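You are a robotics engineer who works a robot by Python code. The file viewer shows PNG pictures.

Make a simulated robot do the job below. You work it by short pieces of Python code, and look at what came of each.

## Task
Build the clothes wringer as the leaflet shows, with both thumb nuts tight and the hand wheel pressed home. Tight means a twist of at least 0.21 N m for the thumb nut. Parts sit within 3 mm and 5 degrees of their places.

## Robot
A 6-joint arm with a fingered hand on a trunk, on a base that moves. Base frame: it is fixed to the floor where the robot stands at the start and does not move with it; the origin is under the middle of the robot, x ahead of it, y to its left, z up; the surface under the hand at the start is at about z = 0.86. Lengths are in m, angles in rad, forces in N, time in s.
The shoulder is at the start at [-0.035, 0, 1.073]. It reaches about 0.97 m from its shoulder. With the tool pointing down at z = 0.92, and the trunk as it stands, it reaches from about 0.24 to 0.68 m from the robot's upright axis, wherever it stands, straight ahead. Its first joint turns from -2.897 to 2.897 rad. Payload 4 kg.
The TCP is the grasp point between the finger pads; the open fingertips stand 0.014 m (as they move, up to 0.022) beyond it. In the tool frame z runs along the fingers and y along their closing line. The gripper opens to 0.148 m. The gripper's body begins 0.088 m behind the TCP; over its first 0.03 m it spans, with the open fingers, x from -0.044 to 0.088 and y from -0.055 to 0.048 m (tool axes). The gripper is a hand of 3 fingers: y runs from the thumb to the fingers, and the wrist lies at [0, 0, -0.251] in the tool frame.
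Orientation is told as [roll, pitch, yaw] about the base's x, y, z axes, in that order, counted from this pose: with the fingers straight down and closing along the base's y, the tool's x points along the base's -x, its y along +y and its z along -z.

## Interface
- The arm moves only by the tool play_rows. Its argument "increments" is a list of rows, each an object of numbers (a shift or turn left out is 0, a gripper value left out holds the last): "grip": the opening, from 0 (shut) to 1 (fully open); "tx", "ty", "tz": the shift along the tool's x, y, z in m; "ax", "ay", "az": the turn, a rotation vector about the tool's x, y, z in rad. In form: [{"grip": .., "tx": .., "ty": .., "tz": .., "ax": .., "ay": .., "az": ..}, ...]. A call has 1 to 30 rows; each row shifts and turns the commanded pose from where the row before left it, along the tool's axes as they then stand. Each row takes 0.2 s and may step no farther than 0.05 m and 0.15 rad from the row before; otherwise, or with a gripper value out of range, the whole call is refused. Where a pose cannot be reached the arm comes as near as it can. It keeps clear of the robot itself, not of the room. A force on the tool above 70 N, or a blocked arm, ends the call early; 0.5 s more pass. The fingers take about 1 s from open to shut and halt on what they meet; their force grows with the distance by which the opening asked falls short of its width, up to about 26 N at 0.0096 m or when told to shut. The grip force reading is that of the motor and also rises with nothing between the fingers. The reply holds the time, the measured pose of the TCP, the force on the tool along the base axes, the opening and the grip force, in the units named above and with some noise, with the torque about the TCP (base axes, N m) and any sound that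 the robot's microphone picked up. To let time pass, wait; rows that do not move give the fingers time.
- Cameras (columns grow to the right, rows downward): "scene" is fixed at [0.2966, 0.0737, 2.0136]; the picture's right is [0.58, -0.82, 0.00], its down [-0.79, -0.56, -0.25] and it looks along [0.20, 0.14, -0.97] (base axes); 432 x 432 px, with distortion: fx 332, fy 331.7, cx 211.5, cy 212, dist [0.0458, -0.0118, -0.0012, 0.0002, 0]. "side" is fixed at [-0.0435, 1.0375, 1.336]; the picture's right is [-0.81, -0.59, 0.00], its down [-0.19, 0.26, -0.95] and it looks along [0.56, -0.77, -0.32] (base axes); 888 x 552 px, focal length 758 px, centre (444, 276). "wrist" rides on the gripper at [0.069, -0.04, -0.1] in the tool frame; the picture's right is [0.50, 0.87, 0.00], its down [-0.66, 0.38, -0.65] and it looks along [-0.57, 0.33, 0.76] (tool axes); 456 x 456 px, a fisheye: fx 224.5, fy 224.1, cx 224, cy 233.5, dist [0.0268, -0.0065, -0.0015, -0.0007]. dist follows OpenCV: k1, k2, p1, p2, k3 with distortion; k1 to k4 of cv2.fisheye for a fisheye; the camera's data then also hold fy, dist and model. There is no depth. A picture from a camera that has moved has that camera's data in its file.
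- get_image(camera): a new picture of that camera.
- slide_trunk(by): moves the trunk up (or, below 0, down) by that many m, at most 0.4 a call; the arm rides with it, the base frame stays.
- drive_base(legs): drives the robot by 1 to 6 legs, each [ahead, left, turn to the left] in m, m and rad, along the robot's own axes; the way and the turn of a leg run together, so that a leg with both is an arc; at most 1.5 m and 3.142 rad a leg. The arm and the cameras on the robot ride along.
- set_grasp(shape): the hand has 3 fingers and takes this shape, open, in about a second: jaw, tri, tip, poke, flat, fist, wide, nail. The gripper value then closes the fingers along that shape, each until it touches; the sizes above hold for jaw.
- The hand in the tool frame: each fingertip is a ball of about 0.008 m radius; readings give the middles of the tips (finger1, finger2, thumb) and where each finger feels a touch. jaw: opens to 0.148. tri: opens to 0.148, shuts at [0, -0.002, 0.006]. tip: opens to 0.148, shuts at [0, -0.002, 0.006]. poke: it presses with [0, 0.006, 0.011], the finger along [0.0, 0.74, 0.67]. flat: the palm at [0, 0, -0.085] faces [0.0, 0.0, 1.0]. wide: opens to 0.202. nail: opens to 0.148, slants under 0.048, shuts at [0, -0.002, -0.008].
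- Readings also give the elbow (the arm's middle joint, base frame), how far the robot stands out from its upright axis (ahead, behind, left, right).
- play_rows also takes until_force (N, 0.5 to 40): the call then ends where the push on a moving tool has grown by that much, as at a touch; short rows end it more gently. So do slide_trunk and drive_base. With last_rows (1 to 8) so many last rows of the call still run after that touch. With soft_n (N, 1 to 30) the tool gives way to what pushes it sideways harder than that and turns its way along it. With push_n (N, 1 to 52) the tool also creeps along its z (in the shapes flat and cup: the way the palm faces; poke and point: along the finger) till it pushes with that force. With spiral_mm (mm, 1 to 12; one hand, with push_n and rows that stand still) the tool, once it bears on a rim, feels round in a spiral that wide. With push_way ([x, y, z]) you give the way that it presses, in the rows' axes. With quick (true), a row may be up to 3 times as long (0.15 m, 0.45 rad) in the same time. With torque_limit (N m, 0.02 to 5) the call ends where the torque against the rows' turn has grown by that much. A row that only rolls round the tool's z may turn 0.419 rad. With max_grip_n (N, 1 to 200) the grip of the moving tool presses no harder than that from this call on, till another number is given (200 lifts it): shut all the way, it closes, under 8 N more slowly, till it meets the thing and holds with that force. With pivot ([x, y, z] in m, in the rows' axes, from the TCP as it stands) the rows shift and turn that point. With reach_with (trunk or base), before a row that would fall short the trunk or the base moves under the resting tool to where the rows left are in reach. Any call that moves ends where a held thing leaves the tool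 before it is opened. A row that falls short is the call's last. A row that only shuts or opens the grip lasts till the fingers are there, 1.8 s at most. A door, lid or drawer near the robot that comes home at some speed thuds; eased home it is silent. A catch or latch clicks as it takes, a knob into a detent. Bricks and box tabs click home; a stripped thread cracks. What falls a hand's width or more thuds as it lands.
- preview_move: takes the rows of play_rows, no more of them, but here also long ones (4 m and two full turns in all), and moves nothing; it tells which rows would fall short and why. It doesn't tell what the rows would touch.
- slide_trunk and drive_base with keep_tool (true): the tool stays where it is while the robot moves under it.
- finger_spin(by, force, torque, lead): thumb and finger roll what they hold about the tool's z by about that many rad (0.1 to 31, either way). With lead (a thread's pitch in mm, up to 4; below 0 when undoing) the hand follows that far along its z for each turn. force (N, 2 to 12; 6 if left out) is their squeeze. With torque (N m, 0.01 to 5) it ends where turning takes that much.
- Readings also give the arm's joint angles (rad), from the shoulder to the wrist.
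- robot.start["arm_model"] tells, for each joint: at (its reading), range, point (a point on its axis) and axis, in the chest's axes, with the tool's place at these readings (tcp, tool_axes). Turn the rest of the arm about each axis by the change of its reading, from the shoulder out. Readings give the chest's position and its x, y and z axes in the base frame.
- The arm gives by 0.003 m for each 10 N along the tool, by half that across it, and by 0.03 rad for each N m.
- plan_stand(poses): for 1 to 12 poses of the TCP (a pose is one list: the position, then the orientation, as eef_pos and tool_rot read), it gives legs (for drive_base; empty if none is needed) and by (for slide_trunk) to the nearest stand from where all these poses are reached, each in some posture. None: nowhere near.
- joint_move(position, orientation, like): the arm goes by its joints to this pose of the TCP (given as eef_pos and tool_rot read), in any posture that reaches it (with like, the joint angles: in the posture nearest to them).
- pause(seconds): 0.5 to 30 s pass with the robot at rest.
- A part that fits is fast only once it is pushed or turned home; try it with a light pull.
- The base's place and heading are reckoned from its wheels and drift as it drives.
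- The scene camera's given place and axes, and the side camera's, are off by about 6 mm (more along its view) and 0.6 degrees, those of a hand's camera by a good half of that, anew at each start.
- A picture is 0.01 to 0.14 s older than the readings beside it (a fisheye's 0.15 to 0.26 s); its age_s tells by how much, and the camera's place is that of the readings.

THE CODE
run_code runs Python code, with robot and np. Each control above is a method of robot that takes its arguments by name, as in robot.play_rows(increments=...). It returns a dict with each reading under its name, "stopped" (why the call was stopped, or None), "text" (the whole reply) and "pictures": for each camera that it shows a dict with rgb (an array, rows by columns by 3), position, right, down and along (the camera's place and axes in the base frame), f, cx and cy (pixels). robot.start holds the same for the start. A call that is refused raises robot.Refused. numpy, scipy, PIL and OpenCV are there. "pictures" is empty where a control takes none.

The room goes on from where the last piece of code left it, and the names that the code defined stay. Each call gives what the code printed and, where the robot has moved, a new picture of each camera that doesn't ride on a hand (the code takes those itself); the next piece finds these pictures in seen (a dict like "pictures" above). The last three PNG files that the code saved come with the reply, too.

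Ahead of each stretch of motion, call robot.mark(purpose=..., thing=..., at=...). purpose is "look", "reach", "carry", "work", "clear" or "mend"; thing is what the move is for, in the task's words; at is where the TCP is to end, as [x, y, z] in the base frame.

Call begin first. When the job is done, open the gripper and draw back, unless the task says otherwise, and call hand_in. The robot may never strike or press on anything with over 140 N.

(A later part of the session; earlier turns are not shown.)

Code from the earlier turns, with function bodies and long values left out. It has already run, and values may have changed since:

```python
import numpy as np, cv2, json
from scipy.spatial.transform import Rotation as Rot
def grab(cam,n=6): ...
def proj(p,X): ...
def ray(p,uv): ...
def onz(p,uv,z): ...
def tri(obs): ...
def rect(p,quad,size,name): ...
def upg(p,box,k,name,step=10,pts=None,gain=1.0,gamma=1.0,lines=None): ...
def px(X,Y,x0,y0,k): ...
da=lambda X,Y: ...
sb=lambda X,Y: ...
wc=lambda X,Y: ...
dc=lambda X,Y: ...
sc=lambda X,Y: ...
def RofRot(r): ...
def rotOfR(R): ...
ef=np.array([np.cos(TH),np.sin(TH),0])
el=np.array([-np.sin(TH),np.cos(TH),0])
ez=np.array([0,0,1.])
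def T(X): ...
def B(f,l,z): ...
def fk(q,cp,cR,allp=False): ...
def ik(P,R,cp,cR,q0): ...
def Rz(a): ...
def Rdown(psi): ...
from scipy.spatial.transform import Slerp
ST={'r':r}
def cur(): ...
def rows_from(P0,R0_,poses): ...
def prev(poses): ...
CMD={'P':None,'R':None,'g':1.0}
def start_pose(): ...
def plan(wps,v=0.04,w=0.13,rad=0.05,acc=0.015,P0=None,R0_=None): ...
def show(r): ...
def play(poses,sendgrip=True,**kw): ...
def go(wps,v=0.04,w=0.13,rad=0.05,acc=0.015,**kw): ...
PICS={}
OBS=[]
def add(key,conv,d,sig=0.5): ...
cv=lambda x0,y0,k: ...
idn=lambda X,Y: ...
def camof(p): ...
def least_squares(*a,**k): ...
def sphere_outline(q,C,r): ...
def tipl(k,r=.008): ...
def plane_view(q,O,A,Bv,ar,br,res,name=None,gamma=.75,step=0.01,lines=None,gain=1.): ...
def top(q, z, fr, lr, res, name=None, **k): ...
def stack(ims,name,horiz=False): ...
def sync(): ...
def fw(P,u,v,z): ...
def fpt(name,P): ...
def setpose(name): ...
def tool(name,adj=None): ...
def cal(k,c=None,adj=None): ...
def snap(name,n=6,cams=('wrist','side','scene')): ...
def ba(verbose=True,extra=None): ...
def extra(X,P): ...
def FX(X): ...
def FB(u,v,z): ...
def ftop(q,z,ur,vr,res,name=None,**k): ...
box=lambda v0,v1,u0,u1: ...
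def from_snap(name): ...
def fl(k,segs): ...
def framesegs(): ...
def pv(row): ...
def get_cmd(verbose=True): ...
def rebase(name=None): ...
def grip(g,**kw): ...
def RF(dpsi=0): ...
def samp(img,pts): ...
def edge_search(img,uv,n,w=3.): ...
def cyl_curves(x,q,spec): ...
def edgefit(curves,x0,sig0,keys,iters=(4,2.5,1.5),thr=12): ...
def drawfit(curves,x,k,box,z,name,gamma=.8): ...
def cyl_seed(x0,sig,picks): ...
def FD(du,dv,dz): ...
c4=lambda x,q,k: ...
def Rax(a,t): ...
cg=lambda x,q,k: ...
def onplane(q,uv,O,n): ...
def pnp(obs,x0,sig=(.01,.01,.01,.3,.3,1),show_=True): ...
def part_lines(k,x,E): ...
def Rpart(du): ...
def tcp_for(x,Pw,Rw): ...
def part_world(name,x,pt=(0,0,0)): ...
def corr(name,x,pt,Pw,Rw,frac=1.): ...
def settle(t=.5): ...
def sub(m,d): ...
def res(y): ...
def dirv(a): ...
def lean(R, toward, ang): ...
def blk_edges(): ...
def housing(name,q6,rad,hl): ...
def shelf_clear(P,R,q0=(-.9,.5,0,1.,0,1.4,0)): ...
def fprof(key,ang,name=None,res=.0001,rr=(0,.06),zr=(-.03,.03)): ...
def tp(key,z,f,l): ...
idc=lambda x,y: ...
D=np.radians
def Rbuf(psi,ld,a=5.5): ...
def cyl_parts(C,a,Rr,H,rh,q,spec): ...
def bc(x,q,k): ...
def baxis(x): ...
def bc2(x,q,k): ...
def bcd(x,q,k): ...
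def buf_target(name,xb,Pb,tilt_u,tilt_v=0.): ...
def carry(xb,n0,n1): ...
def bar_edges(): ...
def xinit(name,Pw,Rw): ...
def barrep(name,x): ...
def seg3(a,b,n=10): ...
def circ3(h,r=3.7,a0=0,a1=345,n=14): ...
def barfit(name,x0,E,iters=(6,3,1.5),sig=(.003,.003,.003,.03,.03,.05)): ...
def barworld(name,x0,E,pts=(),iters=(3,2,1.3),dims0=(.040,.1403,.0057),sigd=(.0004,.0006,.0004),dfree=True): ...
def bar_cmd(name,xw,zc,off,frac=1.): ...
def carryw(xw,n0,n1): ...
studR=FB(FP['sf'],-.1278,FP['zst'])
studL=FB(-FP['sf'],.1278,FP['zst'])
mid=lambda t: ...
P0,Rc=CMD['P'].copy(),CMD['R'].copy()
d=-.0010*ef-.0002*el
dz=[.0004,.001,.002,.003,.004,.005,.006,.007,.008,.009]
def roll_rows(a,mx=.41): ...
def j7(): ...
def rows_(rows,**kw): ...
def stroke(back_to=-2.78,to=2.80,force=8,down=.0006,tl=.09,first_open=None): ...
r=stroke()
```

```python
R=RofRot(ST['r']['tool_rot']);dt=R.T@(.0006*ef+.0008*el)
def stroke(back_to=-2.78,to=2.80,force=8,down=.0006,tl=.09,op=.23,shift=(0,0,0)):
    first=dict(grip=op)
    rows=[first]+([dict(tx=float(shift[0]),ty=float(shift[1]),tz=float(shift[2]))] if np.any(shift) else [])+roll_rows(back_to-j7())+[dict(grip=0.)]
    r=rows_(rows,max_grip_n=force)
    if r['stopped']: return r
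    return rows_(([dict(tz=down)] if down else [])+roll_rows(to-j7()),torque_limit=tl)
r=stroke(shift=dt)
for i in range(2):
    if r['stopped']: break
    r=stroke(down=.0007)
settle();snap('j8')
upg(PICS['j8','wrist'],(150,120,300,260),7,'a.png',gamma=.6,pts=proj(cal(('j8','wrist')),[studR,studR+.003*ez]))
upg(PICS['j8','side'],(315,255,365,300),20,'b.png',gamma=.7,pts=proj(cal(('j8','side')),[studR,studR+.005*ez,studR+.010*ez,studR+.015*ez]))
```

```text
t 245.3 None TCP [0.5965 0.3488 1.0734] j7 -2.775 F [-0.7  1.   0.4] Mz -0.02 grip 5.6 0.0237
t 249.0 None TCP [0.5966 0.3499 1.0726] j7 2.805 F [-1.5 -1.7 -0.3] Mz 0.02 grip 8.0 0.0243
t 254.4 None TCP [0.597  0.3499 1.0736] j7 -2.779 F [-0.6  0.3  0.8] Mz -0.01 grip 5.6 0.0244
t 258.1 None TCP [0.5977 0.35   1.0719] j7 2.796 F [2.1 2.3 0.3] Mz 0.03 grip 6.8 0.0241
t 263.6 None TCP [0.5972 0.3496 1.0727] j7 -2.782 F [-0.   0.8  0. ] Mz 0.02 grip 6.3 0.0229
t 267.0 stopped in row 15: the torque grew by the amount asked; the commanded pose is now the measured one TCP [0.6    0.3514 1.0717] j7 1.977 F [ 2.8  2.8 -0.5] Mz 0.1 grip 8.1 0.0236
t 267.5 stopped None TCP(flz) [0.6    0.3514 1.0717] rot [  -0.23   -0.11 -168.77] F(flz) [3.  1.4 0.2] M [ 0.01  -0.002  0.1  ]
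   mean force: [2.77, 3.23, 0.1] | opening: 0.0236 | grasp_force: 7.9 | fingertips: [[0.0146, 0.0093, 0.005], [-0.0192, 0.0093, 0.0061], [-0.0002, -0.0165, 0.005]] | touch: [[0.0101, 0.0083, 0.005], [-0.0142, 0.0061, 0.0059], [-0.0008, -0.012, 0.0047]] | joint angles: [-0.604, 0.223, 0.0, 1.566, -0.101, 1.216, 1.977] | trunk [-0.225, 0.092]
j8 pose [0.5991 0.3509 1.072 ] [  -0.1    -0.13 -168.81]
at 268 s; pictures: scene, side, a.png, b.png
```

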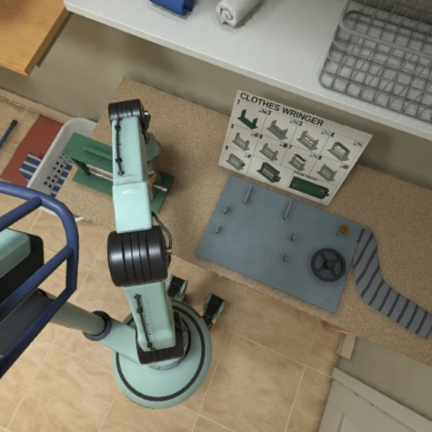

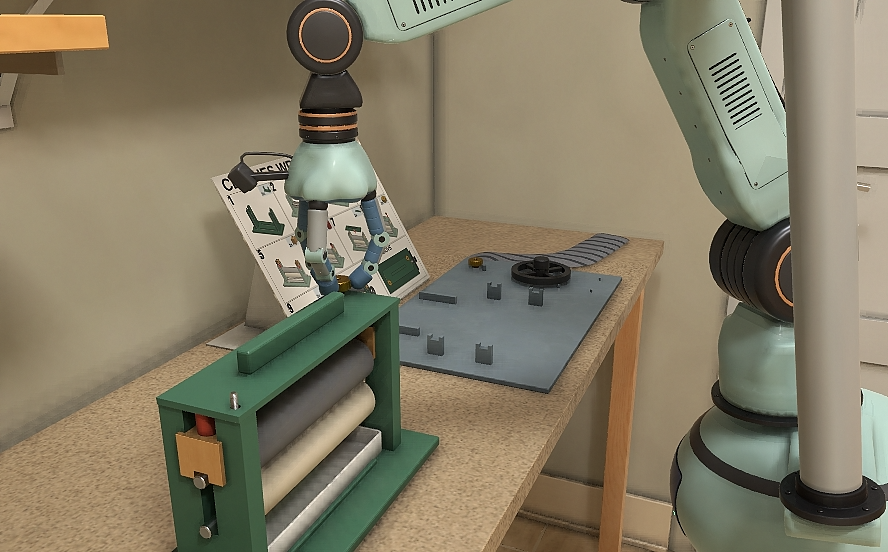

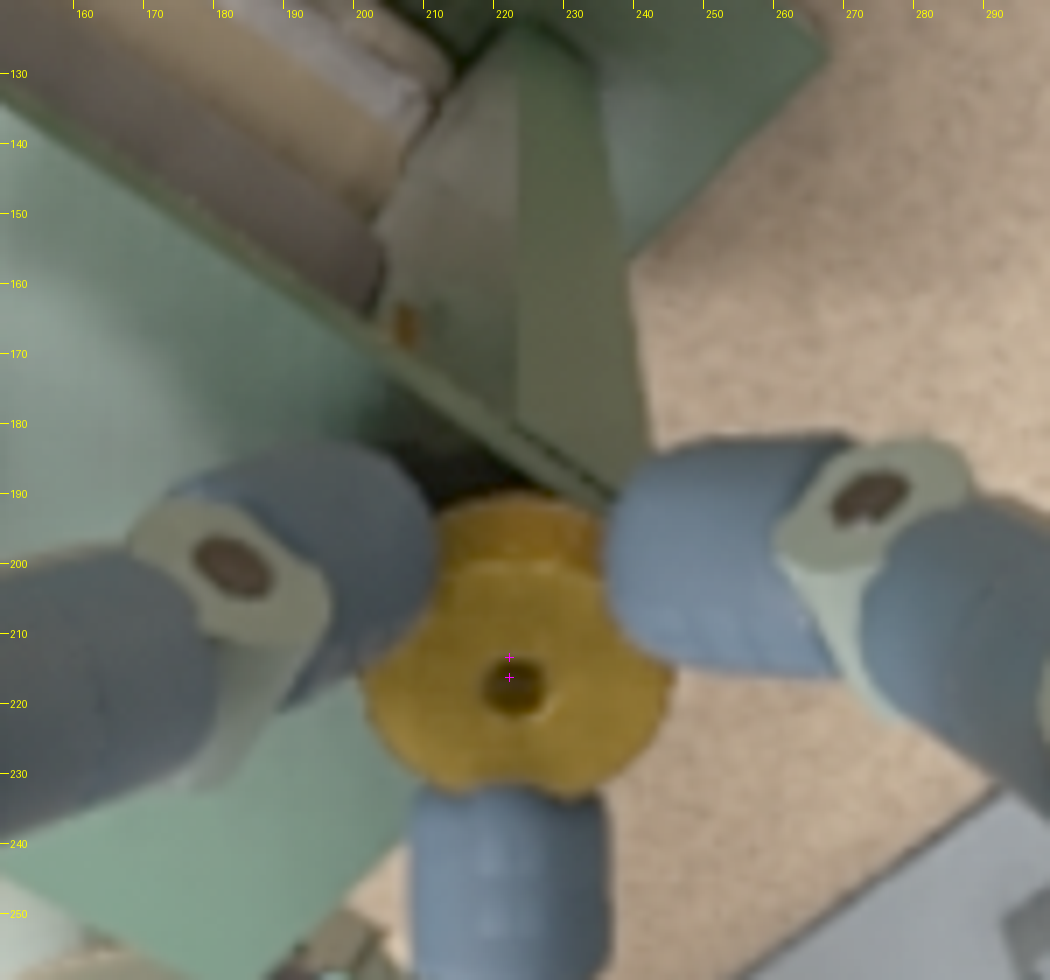

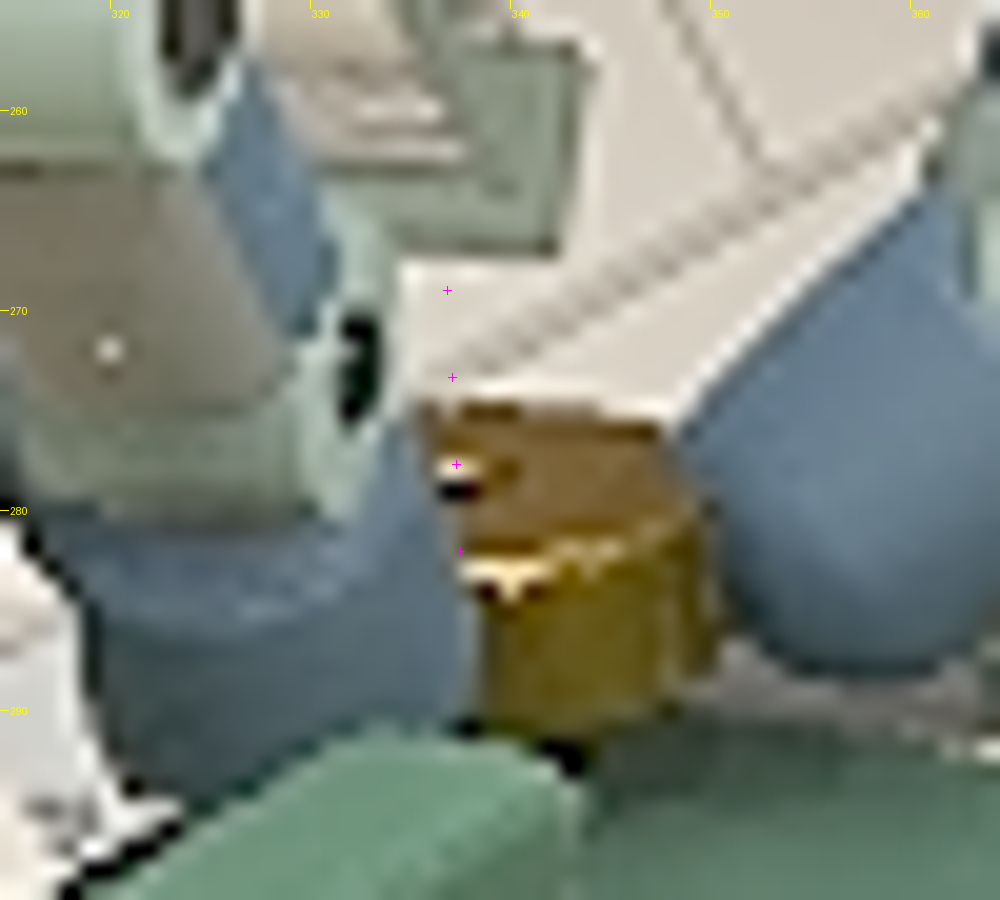

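```python
rebase()
R=CMD['R'];dt=R.T@(B(.5975,.3501,1.0715)-CMD['P']);print(dt)
rows_([dict(grip=.23),dict(tx=float(dt[0]),ty=float(dt[1]),tz=float(dt[2]))]+roll_rows(0.45-j7())+[dict(grip=0.)],max_grip_n=22)
r=settle();M0=r['moment'][2]
r=rows_([dict(az=.05)]*30,torque_limit=.26)
for i in range(2): r=settle()
snap('j9')
upg(PICS['j9','wrist'],(150,120,300,260),7,'a.png',gamma=.6,pts=proj(cal(('j9','wrist')),[studR,studR+.003*ez]))
upg(PICS['j9','side'],(315,255,365,300),20,'b.png',gamma=.7,pts=proj(cal(('j9','side')),[studR,studR+.005*ez,studR+.010*ez,studR+.015*ez]))
```

```text
cmd [0.598  0.3504 1.0723] [  -0.05   -0.1  -169.02] fit 0.0012
[-0.0005  0.0002  0.0008]
t 272.0 None TCP [0.5979 0.3518 1.0707] j7 0.459 F [ 2.4  0.9 -2.4] Mz -0.05 grip 21.6 0.0237
t 272.5 stopped None TCP(flz) [0.598  0.3517 1.0707] rot [  0.11   0.06 -81.63] F(flz) [ 2.3  0.7 -2.6] M [ 0.005 -0.022 -0.05 ]
   mean force: [1.52, 0.91, -2.17] | opening: 0.0237 | grasp_force: 22.3 | fingertips: [[0.015, 0.009, 0.0045], [-0.0149, 0.0088, 0.005], [-0.0002, -0.0187, 0.0049]] | touch: [[0.0109, 0.0059, 0.0053], [-0.012, 0.0052, 0.0053], [-0.0014, -0.0142, 0.0049]] | joint angles: [-0.606, 0.22, 0.0, 1.574, -0.105, 1.21, 0.459] | trunk [-0.225, 0.092]
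t 274.9 stopped in row 8: the torque grew by the amount asked; the commanded pose is now the measured one TCP [0.5985 0.3493 1.0704] j7 0.775 F [ 0.2 -0.4 -0.1] Mz 0.28 grip 22.1 0.0242
t 275.4 stopped None TCP(flz) [0.5986 0.3493 1.0704] rot [  -0.34   -0.23 -100.08] F(flz) [ 2.5  0.3 -0.4] M [0.014 0.017 0.27 ]
   mean force: [0.93, 0.6, -0.22] | opening: 0.0243 | grasp_force: 21.8 | fingertips: [[0.0143, 0.0081, 0.0047], [-0.0129, 0.0095, 0.0053], [-0.0002, -0.0187, 0.0049]] | touch: [[0.0108, 0.0052, 0.0048], [-0.011, 0.0058, 0.0047], [0.0012, -0.0153, 0.0045]] | joint angles: [-0.602, 0.225, 0.0, 1.567, -0.101, 1.216, 0.775] | trunk [-0.225, 0.092]
t 275.9 stopped None TCP(flz) [0.599  0.3495 1.0704] rot [  -0.34   -0.23 -100.08] F(flz) [2.3 0.4 0.7] M [0.   0.   0.28]
   mean force: [2.02, 0.26, -0.09] | opening: 0.0247 | grasp_force: 22.1 | fingertips: [[0.0138, 0.0092, 0.0048], [-0.0148, 0.0092, 0.0049], [0.0, -0.02, 0.0042]] | touch: [[0.011, 0.0055, 0.0047], [-0.0116, 0.0054, 0.0047], [0.0003, -0.015, 0.0053]] | joint angles: [-0.602, 0.225, 0.0, 1.567, -0.101, 1.216, 0.775] | trunk [-0.225, 0.092]
j9 pose [0.5993 0.349  1.0704] [  -0.28   -0.2  -100.05]
at 276 s; pictures: scene, side, a.png, b.png
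```

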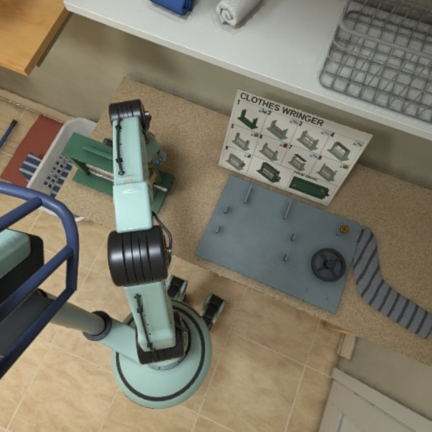

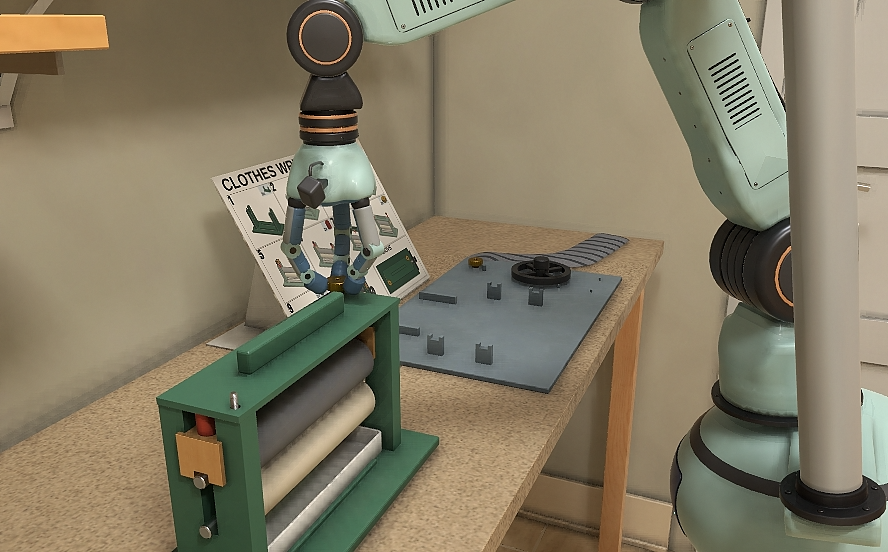

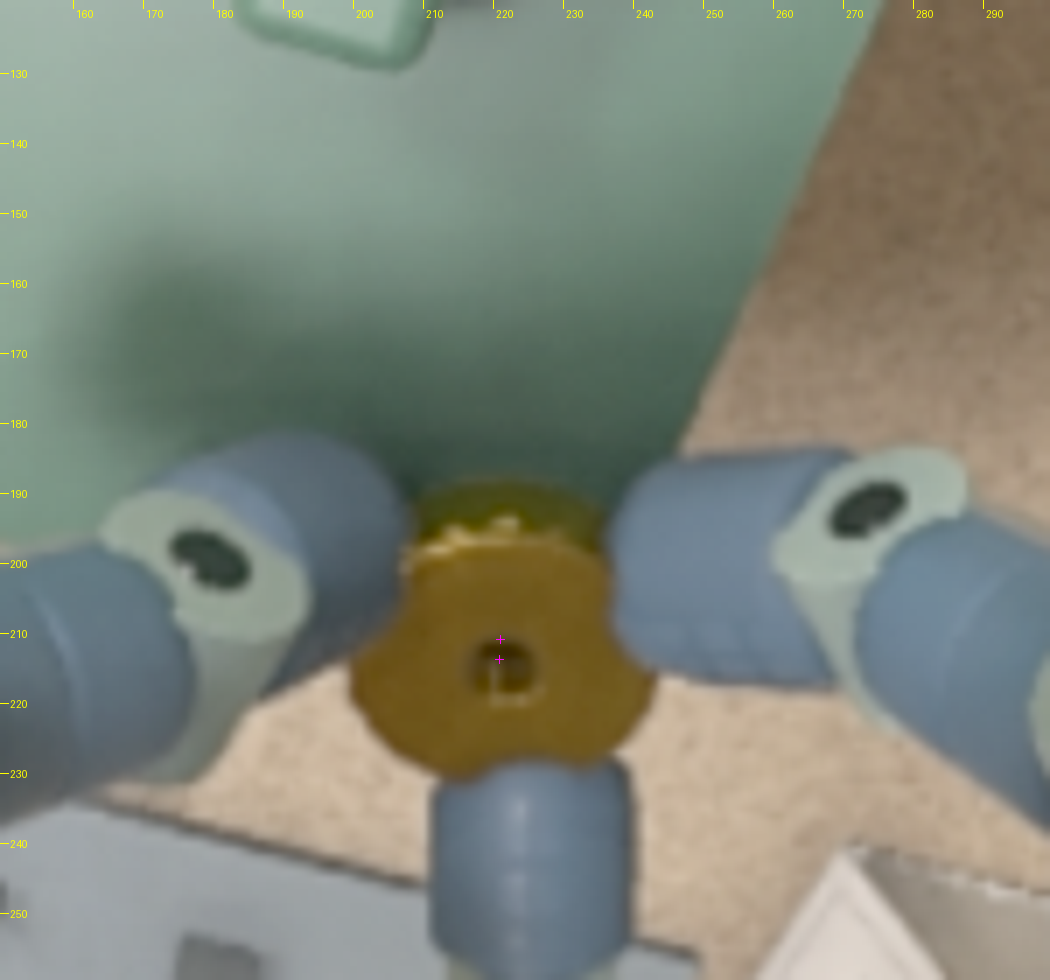

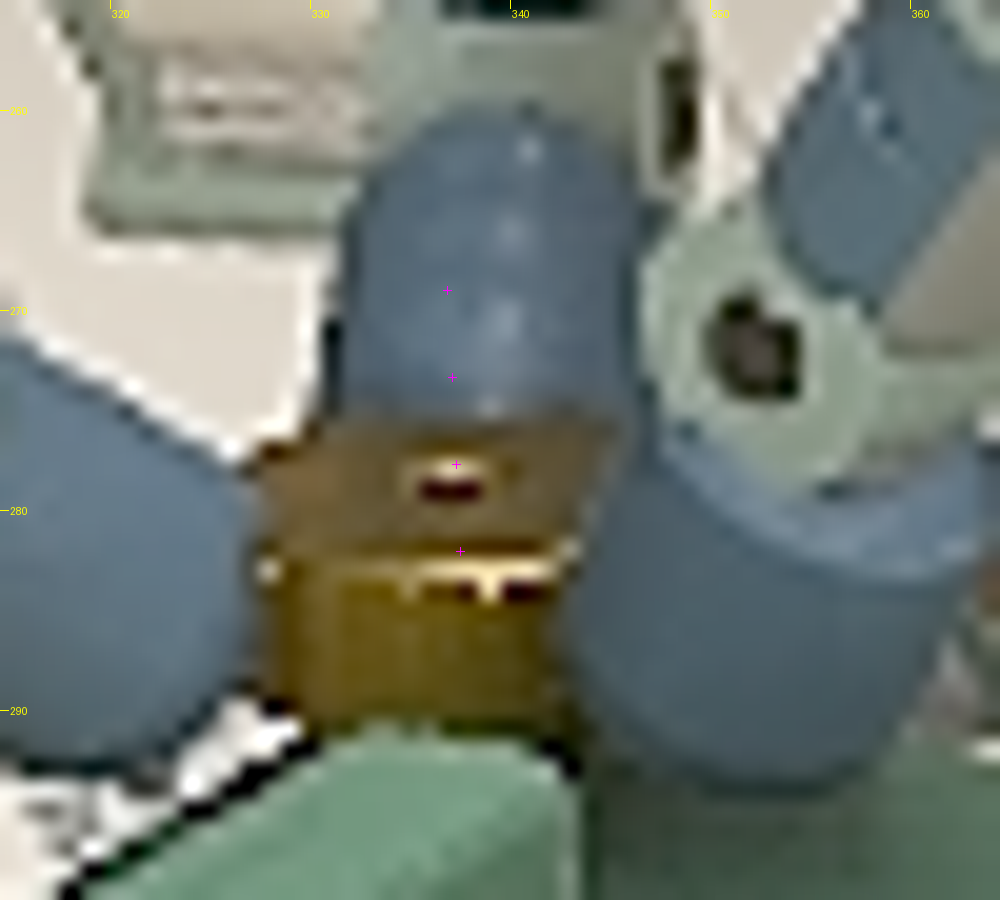

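```python
add(('f2','wrist'),cv(160,170,8),{'nut2':(671,714)})
N2,e=tri([(cal(o[0]),o[2]) for o in OBS if o[1]=='nut2' and o[0][1]=='wrist' and o[0][0] in('d1','d2','e2','e3','f2')]+[(cal(('d6','side')),cv(455,240,8)(165,155))]);print(T(N2),e)
N2=onz(cal(('f2','wrist')),cv(160,170,8)(671,714),.8786)*.5+onz(cal(('e3','wrist')),cv(160,170,8)(699,686),.8786)*.5;print(T(N2))
print(shelf_clear(studL+.03*ez,Rdown(D(40))),shelf_clear(studL+.012*ez,Rdown(D(40))),shelf_clear(studL+.06*ez,Rdown(D(40))))
rebase()
P0,R0c=CMD['P'].copy(),CMD['R'].copy()
robot.mark(purpose='clear',thing='thumb nut',at=[float(x) for x in P0+.045*ez])
grip(.27)
Rn=Rdown(D(-59));Pg=N2+.011*ez;Ph=Pg+.028*ez
mid=lambda t:Slerp([0,1],Rot.from_matrix([R0c,Rn]))(t).as_matrix()
wps=[(P0+.048*ez,R0c,None),(B(.61,.24,1.115),mid(.12),None),(B(.69,-.27,1.0),mid(.95),None),(Ph+.03*ez,Rn,None),(Ph,Rn,None)]
pl=plan(wps,v=.045,acc=.012,rad=.025);print(len(pl))
robot.mark(purpose='reach',thing='thumb nut',at=[float(x) for x in Pg])
play(pl,sendgrip=False);settle();snap('k1');rebase('k1')
top(('k1','wrist'),.8786,(.64,.76),(-.25,-.38),.00015,gamma=.7).save('a.png')
upg(PICS['k1','side'],(305,255,410,325),10,'b.png',gamma=.7)
```

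```text
[ 0.6971 -0.3143  0.881 ] [array([-0. ,  0.5]), array([ 0.1, -0.3]), array([ 0.3, -0.9]), array([-0.6, -1.5]), array([-0.6,  0.9]), array([-0.1, -0.5])]
[ 0.6999 -0.3156  0.8786]
(0.02, 0.0) (0.02, 0.0) (0.024, 0.0)
cmd [0.5981 0.3497 1.0692] [  -0.16   -0.22 -100.47] fit 0.0008
t 277.7 stopped None TCP(flz) [0.5982 0.349  1.0704] rot [  -0.11   -0.17 -100.48] F(flz) [-0.7 -0.6 -0.4] M [-0.051  0.001  0.02 ]
   mean force: [0.49, 0.14, 0.02] | opening: 0.0389 | grasp_force: 0.0 | fingertips: [[0.0235, 0.0139, 0.0055], [-0.0253, 0.0142, 0.0066], [-0.0004, -0.028, 0.0055]] | joint angles: [-0.602, 0.225, 0.0, 1.571, -0.103, 1.213, 0.785] | joints allow a turn about the tool's z of: [2.094, -3.665] | trunk [-0.225, 0.092]
22
t 282.5 stopped None TCP(flz) [ 0.701  -0.3184  0.919 ] rot [ -0.11  -0.06 -58.94] F(flz) [-0.4 -0.2 -0.1] M [ 0.004  0.02  -0.05 ]
   opening: 0.0387 | grasp_force: 0.0 | fingertips: [[0.0235, 0.0139, 0.0055], [-0.0241, 0.013, 0.0062], [-0.0004, -0.028, 0.0055]] | joint angles: [0.646, 0.892, 0.0, 0.833, 0.103, 1.279, -1.243] | joints allow a turn about the tool's z of: [4.189, -1.745] | trunk [-0.225, 0.092]
t 283.0 stopped None TCP(flz) [ 0.7011 -0.3183  0.9192] rot [ -0.11  -0.06 -58.94] F(flz) [ 0.1 -0.   0.4] M [ 0.023 -0.036 -0.01 ]
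   mean force: [0.18, -0.28, 0.02] | opening: 0.0387 | grasp_force: 0.1 | fingertips: [[0.0235, 0.0139, 0.0055], [-0.0241, 0.013, 0.0062], [-0.0004, -0.028, 0.0055]] | joint angles: [0.646, 0.892, 0.0, 0.834, 0.103, 1.278, -1.243] | trunk [-0.225, 0.092]
k1 pose [ 0.7013 -0.3179  0.9196] [ -0.09  -0.16 -58.96]
cmd [ 0.6999 -0.3154  0.9175] [  0.04  -0.   -59.05] fit 0.0011
  measured-commanded [ 1.4 -2.4  2.1] [-0.19  0.03  0.08]
at 283 s; pictures: scene, side, a.png, b.png
```

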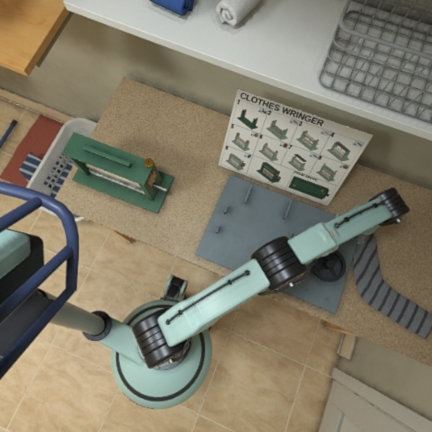

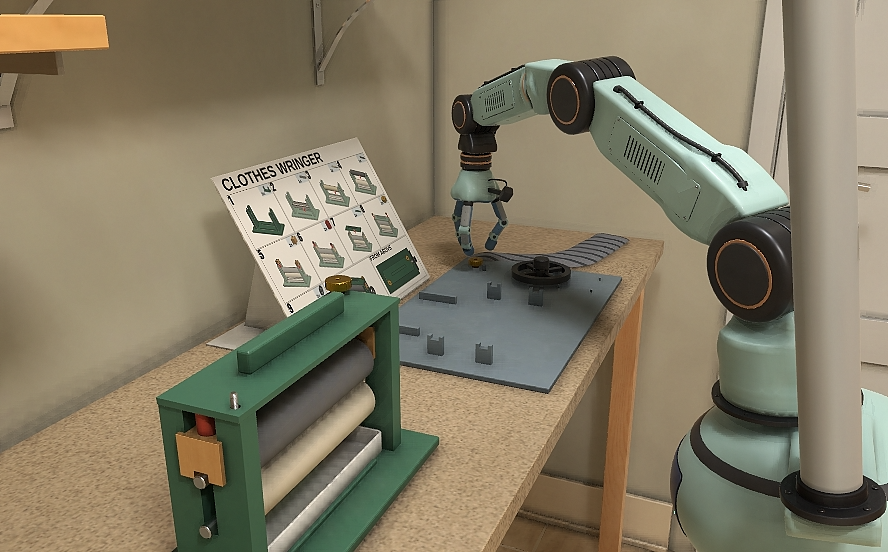

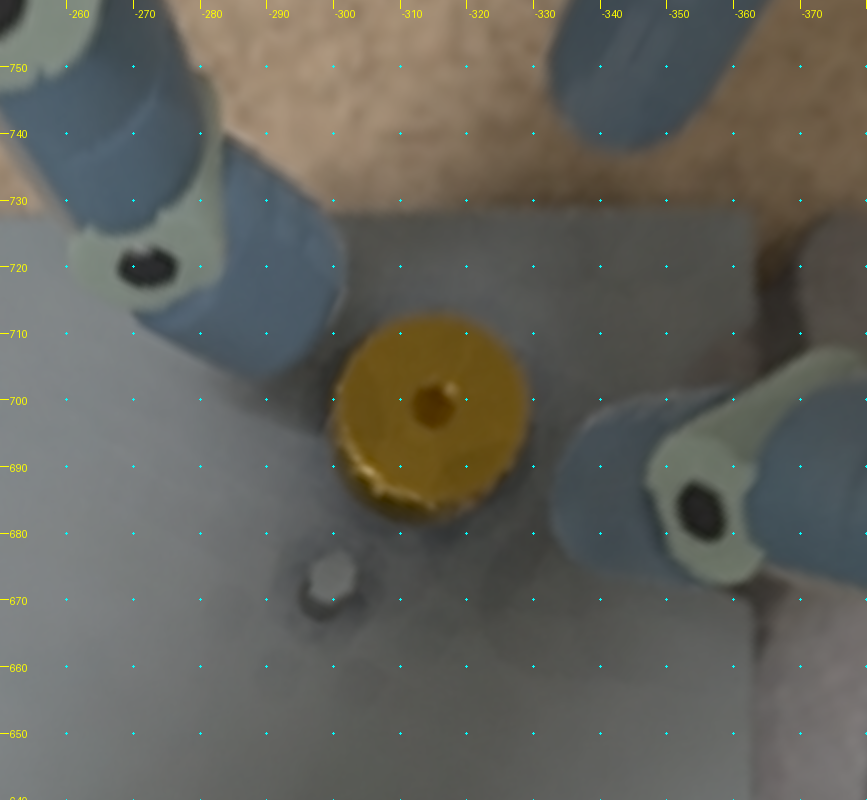

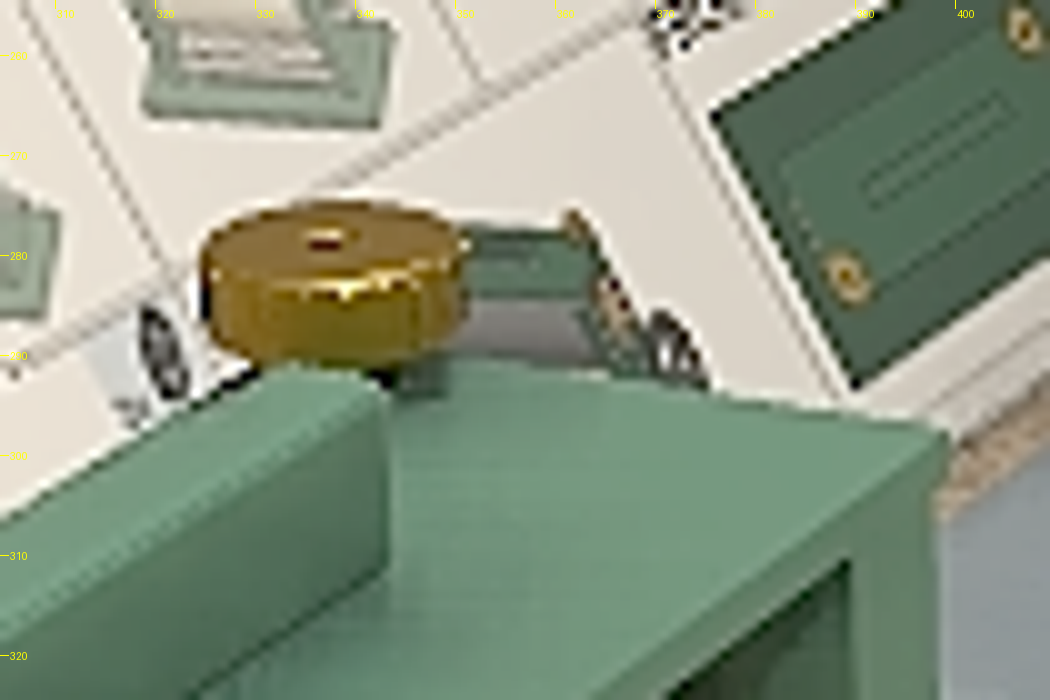

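```python
N2=B(.6988,-.3149,.8786)
Pg=N2+.0110*ez
Pc=Pg-(.0005*ef-.0005*el+.0005*ez)
Rc=CMD['R'].copy()
go([(Pc+.012*ez,Rc,None),(Pc,Rc,None)],v=.008,acc=.004,rad=.006)
Pm=np.array(ST['r']['eef_pos']);err=T(Pm-Pg)*1000;print(err.round(1))
if np.abs(err).max()<1.6:
    grip(0.,max_grip_n=6)
settle();snap('k2');rebase('k2')
Pm,Rm=tool('k2')
upg(PICS['k2','wrist'],(160,160,290,280),8,'a.png',gamma=.6,pts=proj(cal(('k2','wrist')),[Pm+Rm[:,2]*k for k in (.009,.011,.013)]))
```

```text
t 284.5 stopped None TCP(flz) [ 0.6982 -0.3156  0.8895] rot [ -0.11  -0.06 -58.99] F(flz) [-0.2 -0.2  0. ] M [-0.005  0.022 -0.04 ]
   opening: 0.0387 | grasp_force: 0.1 | fingertips: [[0.0235, 0.0139, 0.0055], [-0.0241, 0.013, 0.0062], [-0.0004, -0.028, 0.0055]] | joint angles: [0.641, 0.913, 0.0, 0.88, 0.105, 1.213, -1.244] | joints allow a turn about the tool's z of: [4.189, -1.745] | trunk [-0.225, 0.092]
[-0.6 -0.7 -0.1]
t 285.6 stopped None TCP(flz) [ 0.6983 -0.3156  0.89  ] rot [ -0.11  -0.06 -58.99] F(flz) [-0.5 -0.6  0.1] M [-0.012 -0.008  0.   ]
   mean force: [0.18, -0.05, 0.04] | opening: 0.0222 | grasp_force: 4.1 | fingertips: [[0.0194, 0.0109, 0.0067], [-0.0161, 0.0084, 0.0064], [0.0004, -0.0197, 0.0066]] | touch: [[0.0142, 0.0071, 0.0056], [-0.01, 0.0057, 0.0062], [-0.0002, -0.0129, 0.0056]] | joint angles: [0.641, 0.913, 0.0, 0.88, 0.105, 1.213, -1.244] | joints allow a turn about the tool's z of: [4.189, -1.745] | trunk [-0.225, 0.092]
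t 286.1 stopped None TCP(flz) [ 0.6981 -0.3156  0.8898] rot [ -0.11  -0.06 -58.99] F(flz) [ 0.1  0.8 -0.5] M [ 0.025 -0.026 -0.01 ]
   mean force: [-0.31, 0.24, 0.35] | opening: 0.0217 | grasp_force: 4.1 | fingertips: [[0.0172, 0.0111, 0.0059], [-0.0158, 0.0095, 0.0051], [0.001, -0.0183, 0.006]] | touch: [[0.0135, 0.0071, 0.0064], [-0.0107, 0.0058, 0.0048], [-0.0003, -0.0137, 0.0054]] | joint angles: [0.641, 0.913, 0.0, 0.88, 0.105, 1.213, -1.244] | trunk [-0.225, 0.092]
k2 pose [ 0.6989 -0.3161  0.89  ] [ -0.01  -0.14 -59.  ]
cmd [ 0.6984 -0.3152  0.8895] [  0.03  -0.03 -59.04] fit 0.001
  measured-commanded [ 0.5 -0.9  0.5] [-0.12 -0.02  0.04]
at 286 s; pictures: scene, side, a.png
```

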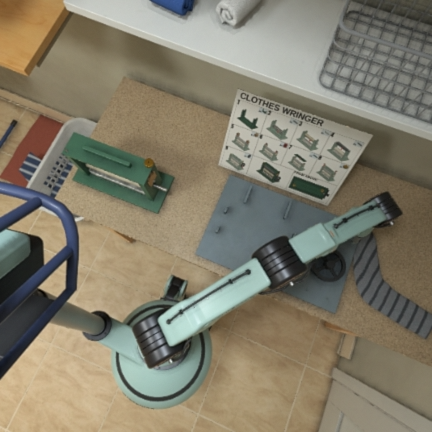

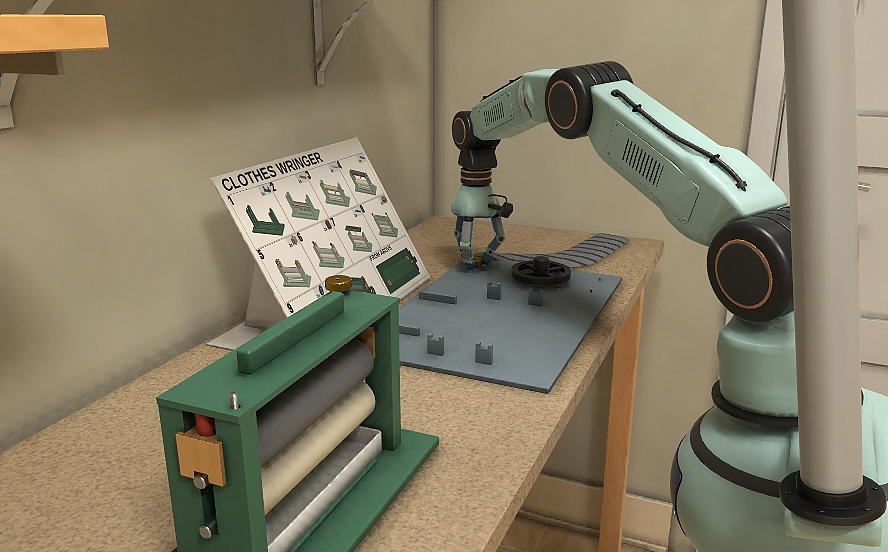

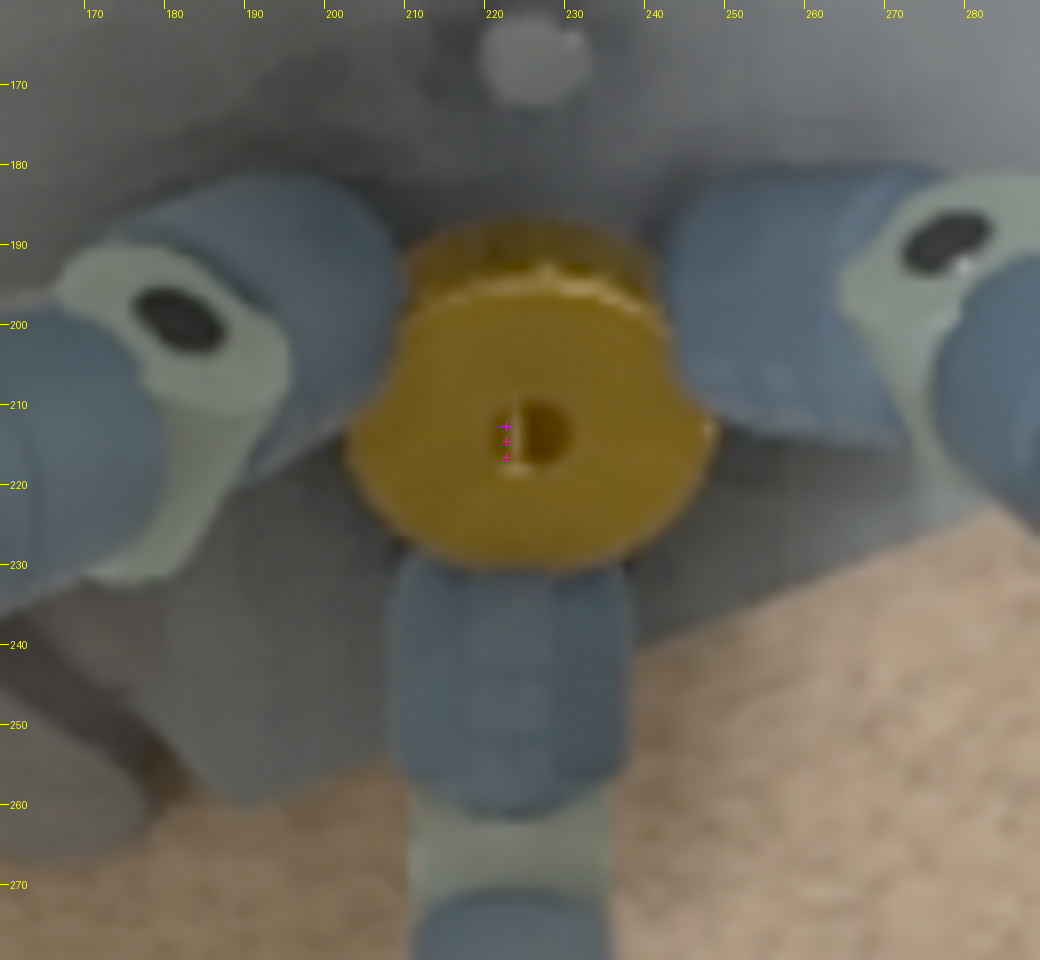

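```python
Rs=Rdown(D(40))
off=Rs@np.array([.5,.87,0])*.0015
Ph=studL+(.008+.026)*ez-off
P0,R0c=CMD['P'],CMD['R']
mid=lambda t:Slerp([0,1],Rot.from_matrix([R0c,Rs]))(t).as_matrix()
wps=[(P0+.05*ez,R0c,None),(B(.67,-.22,1.02),mid(.12),None),(B(.555,.24,1.122),mid(.68),None),(B(.533,.50,1.122),mid(.93),None),(Ph+.028*ez,Rs,None),(Ph,Rs,None)]
pl=plan(wps,v=.042,w=.14,acc=.008,rad=.04)
print(len(pl),[(T(p[0]).round(3),shelf_clear(p[0],p[1])[0]) for p in pl[-8:]])
robot.mark(purpose='carry',thing='thumb nut',at=[float(x) for x in Ph-.016*ez])
play(pl,sendgrip=False);settle();snap('k3');rebase('k3')
upg(PICS['k3','wrist'],(170,150,280,250),9,'a.png',gamma=.6,pts=proj(cal(('k3','wrist')),[studL,studL-.0125*ez,studL+.024*ez]))
upg(PICS['k3','side'],(200,345,265,415),14,'b.png',gamma=.7,pts=proj(cal(('k3','side')),[studL,studL+.008*ez,studL+.024*ez]))
```

```text
31 [(array([0.537, 0.45 , 1.122]), 0.137), (array([0.535, 0.491, 1.122]), 0.106), (array([0.534, 0.531, 1.121]), 0.073), (array([0.536, 0.567, 1.12 ]), 0.047), (array([0.537, 0.594, 1.119]), 0.027), (array([0.538, 0.604, 1.108]), 0.02), (array([0.538, 0.604, 1.096]), 0.019), (array([0.538, 0.604, 1.092]), 0.019)]
t 293.3 stopped None TCP(flz) [0.5394 0.6023 1.0938] rot [ 0.29 -0.06 39.67] F(flz) [ 0.3 -0.3 -0.5] M [-0.01   0.002  0.   ]
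   opening: 0.0216 | grasp_force: 4.6 | fingertips: [[0.0172, 0.0111, 0.0059], [-0.0171, 0.0091, 0.0053], [0.001, -0.0183, 0.006]] | touch: [[0.0128, 0.0069, 0.0052], [-0.0114, 0.0066, 0.0056], [0.0001, -0.0124, 0.0062]] | joint angles: [-1.023, 0.658, 0.0, 0.86, -0.14, 1.534, -1.274] | joints allow a turn about the tool's z of: [4.189, -1.745] | trunk [-0.225, 0.092]
t 293.8 stopped None TCP(flz) [0.5394 0.6023 1.0938] rot [ 0.29  0.06 39.67] F(flz) [-0.7 -1.  -1.3] M [ 0.015 -0.024  0.02 ]
   mean force: [0.18, 0.2, -0.53] | opening: 0.0206 | grasp_force: 4.9 | fingertips: [[0.0172, 0.0111, 0.0059], [-0.0159, 0.0086, 0.0064], [0.001, -0.0183, 0.006]] | touch: [[0.0135, 0.0067, 0.0061], [-0.0108, 0.0066, 0.0061], [0.0004, -0.0118, 0.0059]] | joint angles: [-1.023, 0.658, 0.0, 0.86, -0.14, 1.534, -1.274] | trunk [-0.225, 0.092]
k3 pose [0.5391 0.6026 1.0941] [ 0.29  0.06 39.7 ]
cmd [0.5383 0.6049 1.0925] [-0.03 -0.03 39.95] fit 0.001
  measured-commanded [ 0.8 -2.3  1.6] [ 0.19  0.27 -0.25]
at 294 s; pictures: scene, side, a.png, b.png
```

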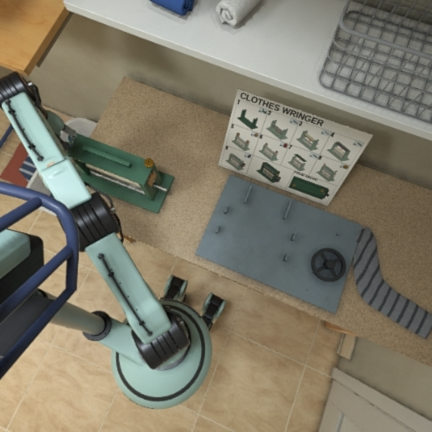

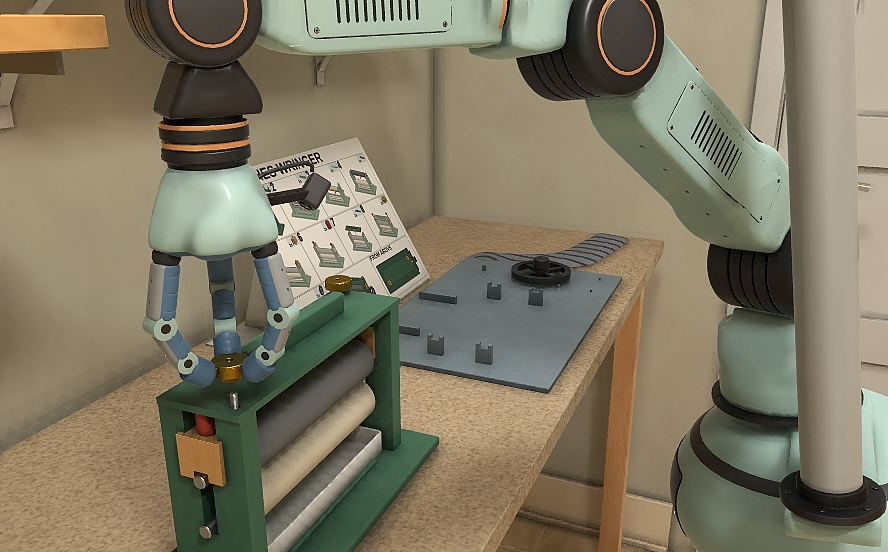

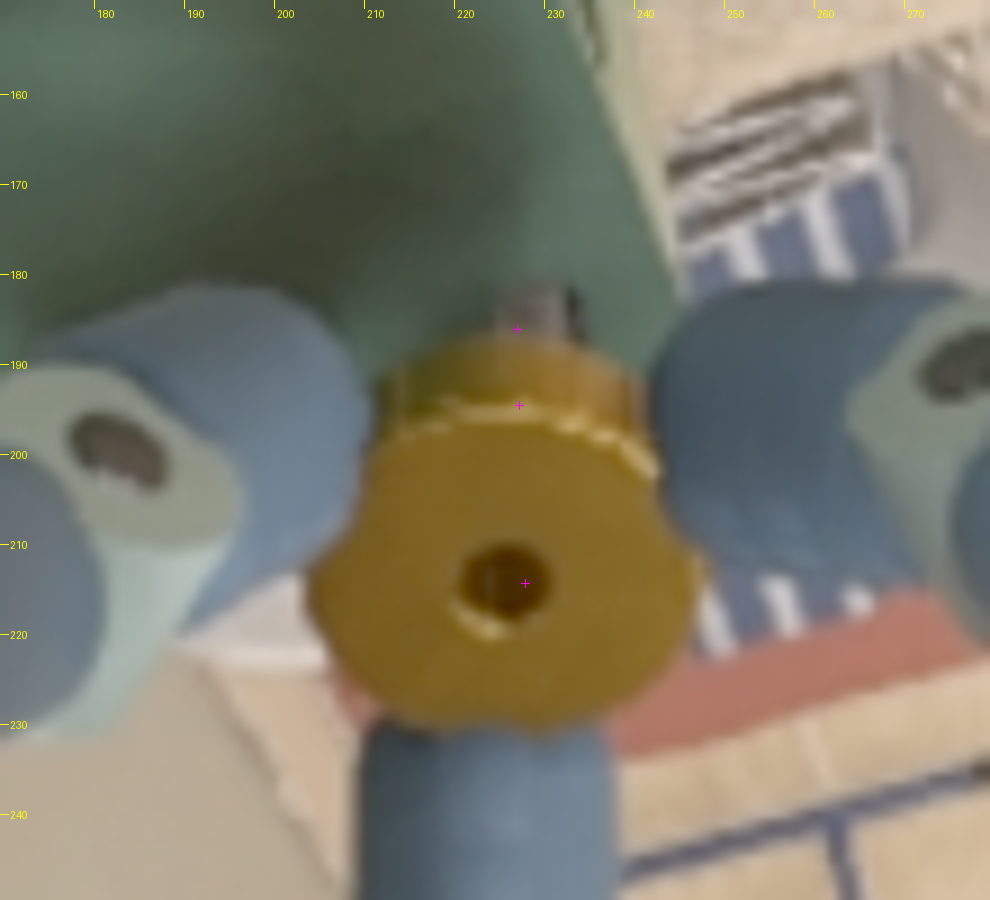

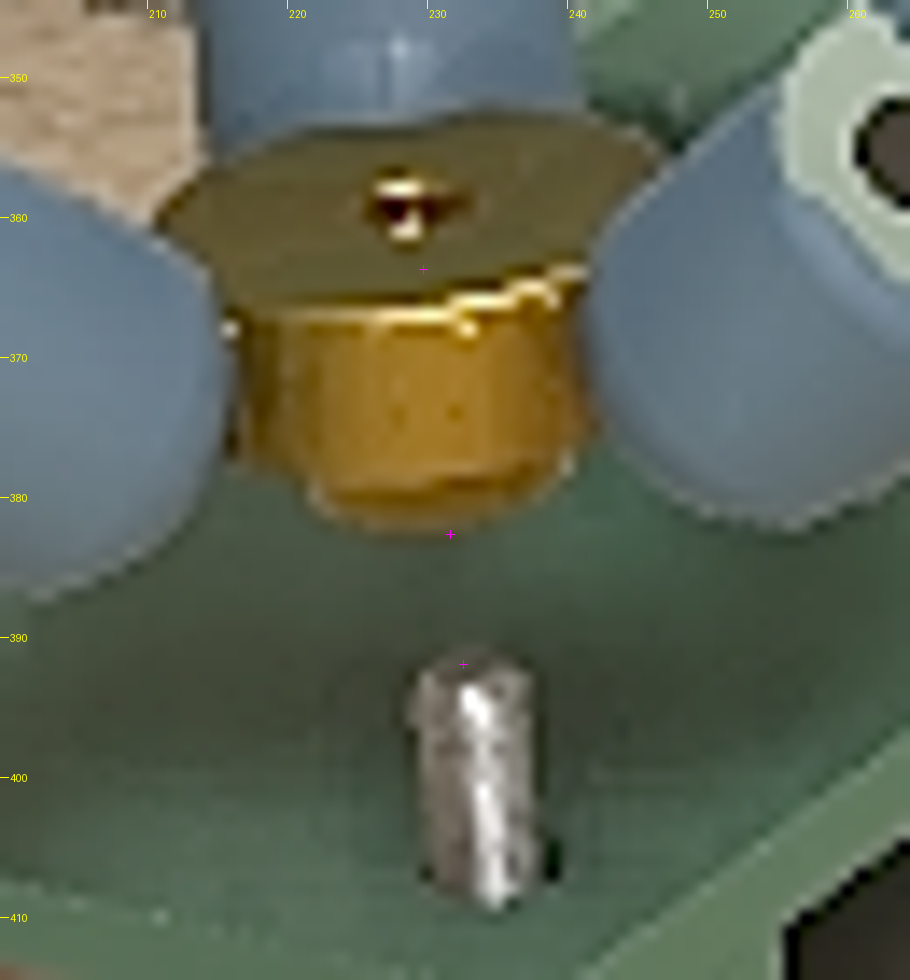

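```python
P0,Rc=CMD['P'].copy(),CMD['R'].copy()
go([(P0-.0017*ef+.0003*el-.0085*ez,Rc,None)],v=.005,acc=.003);settle();snap('k4');rebase('k4')
upg(PICS['k4','wrist'],(170,150,280,250),9,'a.png',gamma=.6,pts=proj(cal(('k4','wrist')),[studL,studL-.0125*ez,studL+.018*ez]))
upg(PICS['k4','side'],(200,345,265,415),14,'b.png',gamma=.7,pts=proj(cal(('k4','side')),[studL,studL+.003*ez,studL+.018*ez]))
```

```text
t 295.0 stopped None TCP(flz) [0.5369 0.6042 1.0853] rot [ 0.29 -0.06 39.67] F(flz) [-0.1 -0.5 -0.3] M [-0.023  0.036 -0.02 ]
   opening: 0.0208 | grasp_force: 4.7 | fingertips: [[0.0172, 0.0111, 0.0059], [-0.0162, 0.0088, 0.005], [0.001, -0.0183, 0.006]] | touch: [[0.0125, 0.0068, 0.0057], [-0.0111, 0.0076, 0.0049], [-0.0003, -0.0133, 0.0068]] | joint angles: [-1.026, 0.656, 0.0, 0.89, -0.14, 1.506, -1.267] | joints allow a turn about the tool's z of: [4.189, -1.745] | trunk [-0.225, 0.092]
t 295.5 stopped None TCP(flz) [0.537  0.6041 1.0852] rot [ 0.29  0.06 39.67] F(flz) [-0.  -0.5 -0.7] M [0.014 0.017 0.01 ]
   mean force: [-0.32, -0.62, -0.5] | opening: 0.0208 | grasp_force: 5.4 | fingertips: [[0.0172, 0.0111, 0.0059], [-0.0162, 0.0088, 0.005], [0.001, -0.0183, 0.006]] | touch: [[0.0126, 0.0078, 0.0069], [-0.0107, 0.0076, 0.0049], [-0.0005, -0.0132, 0.0064]] | joint angles: [-1.026, 0.656, 0.0, 0.89, -0.14, 1.508, -1.267] | trunk [-0.225, 0.092]
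k4 pose [0.537  0.6052 1.0849] [ 0.3   0.05 39.74]
cmd [0.5365 0.605  1.0836] [-0.03 -0.03 39.96] fit 0.0009
  measured-commanded [0.5 0.2 1.4] [ 0.21  0.27 -0.22]
at 295 s; pictures: scene, side, a.png, b.png
```

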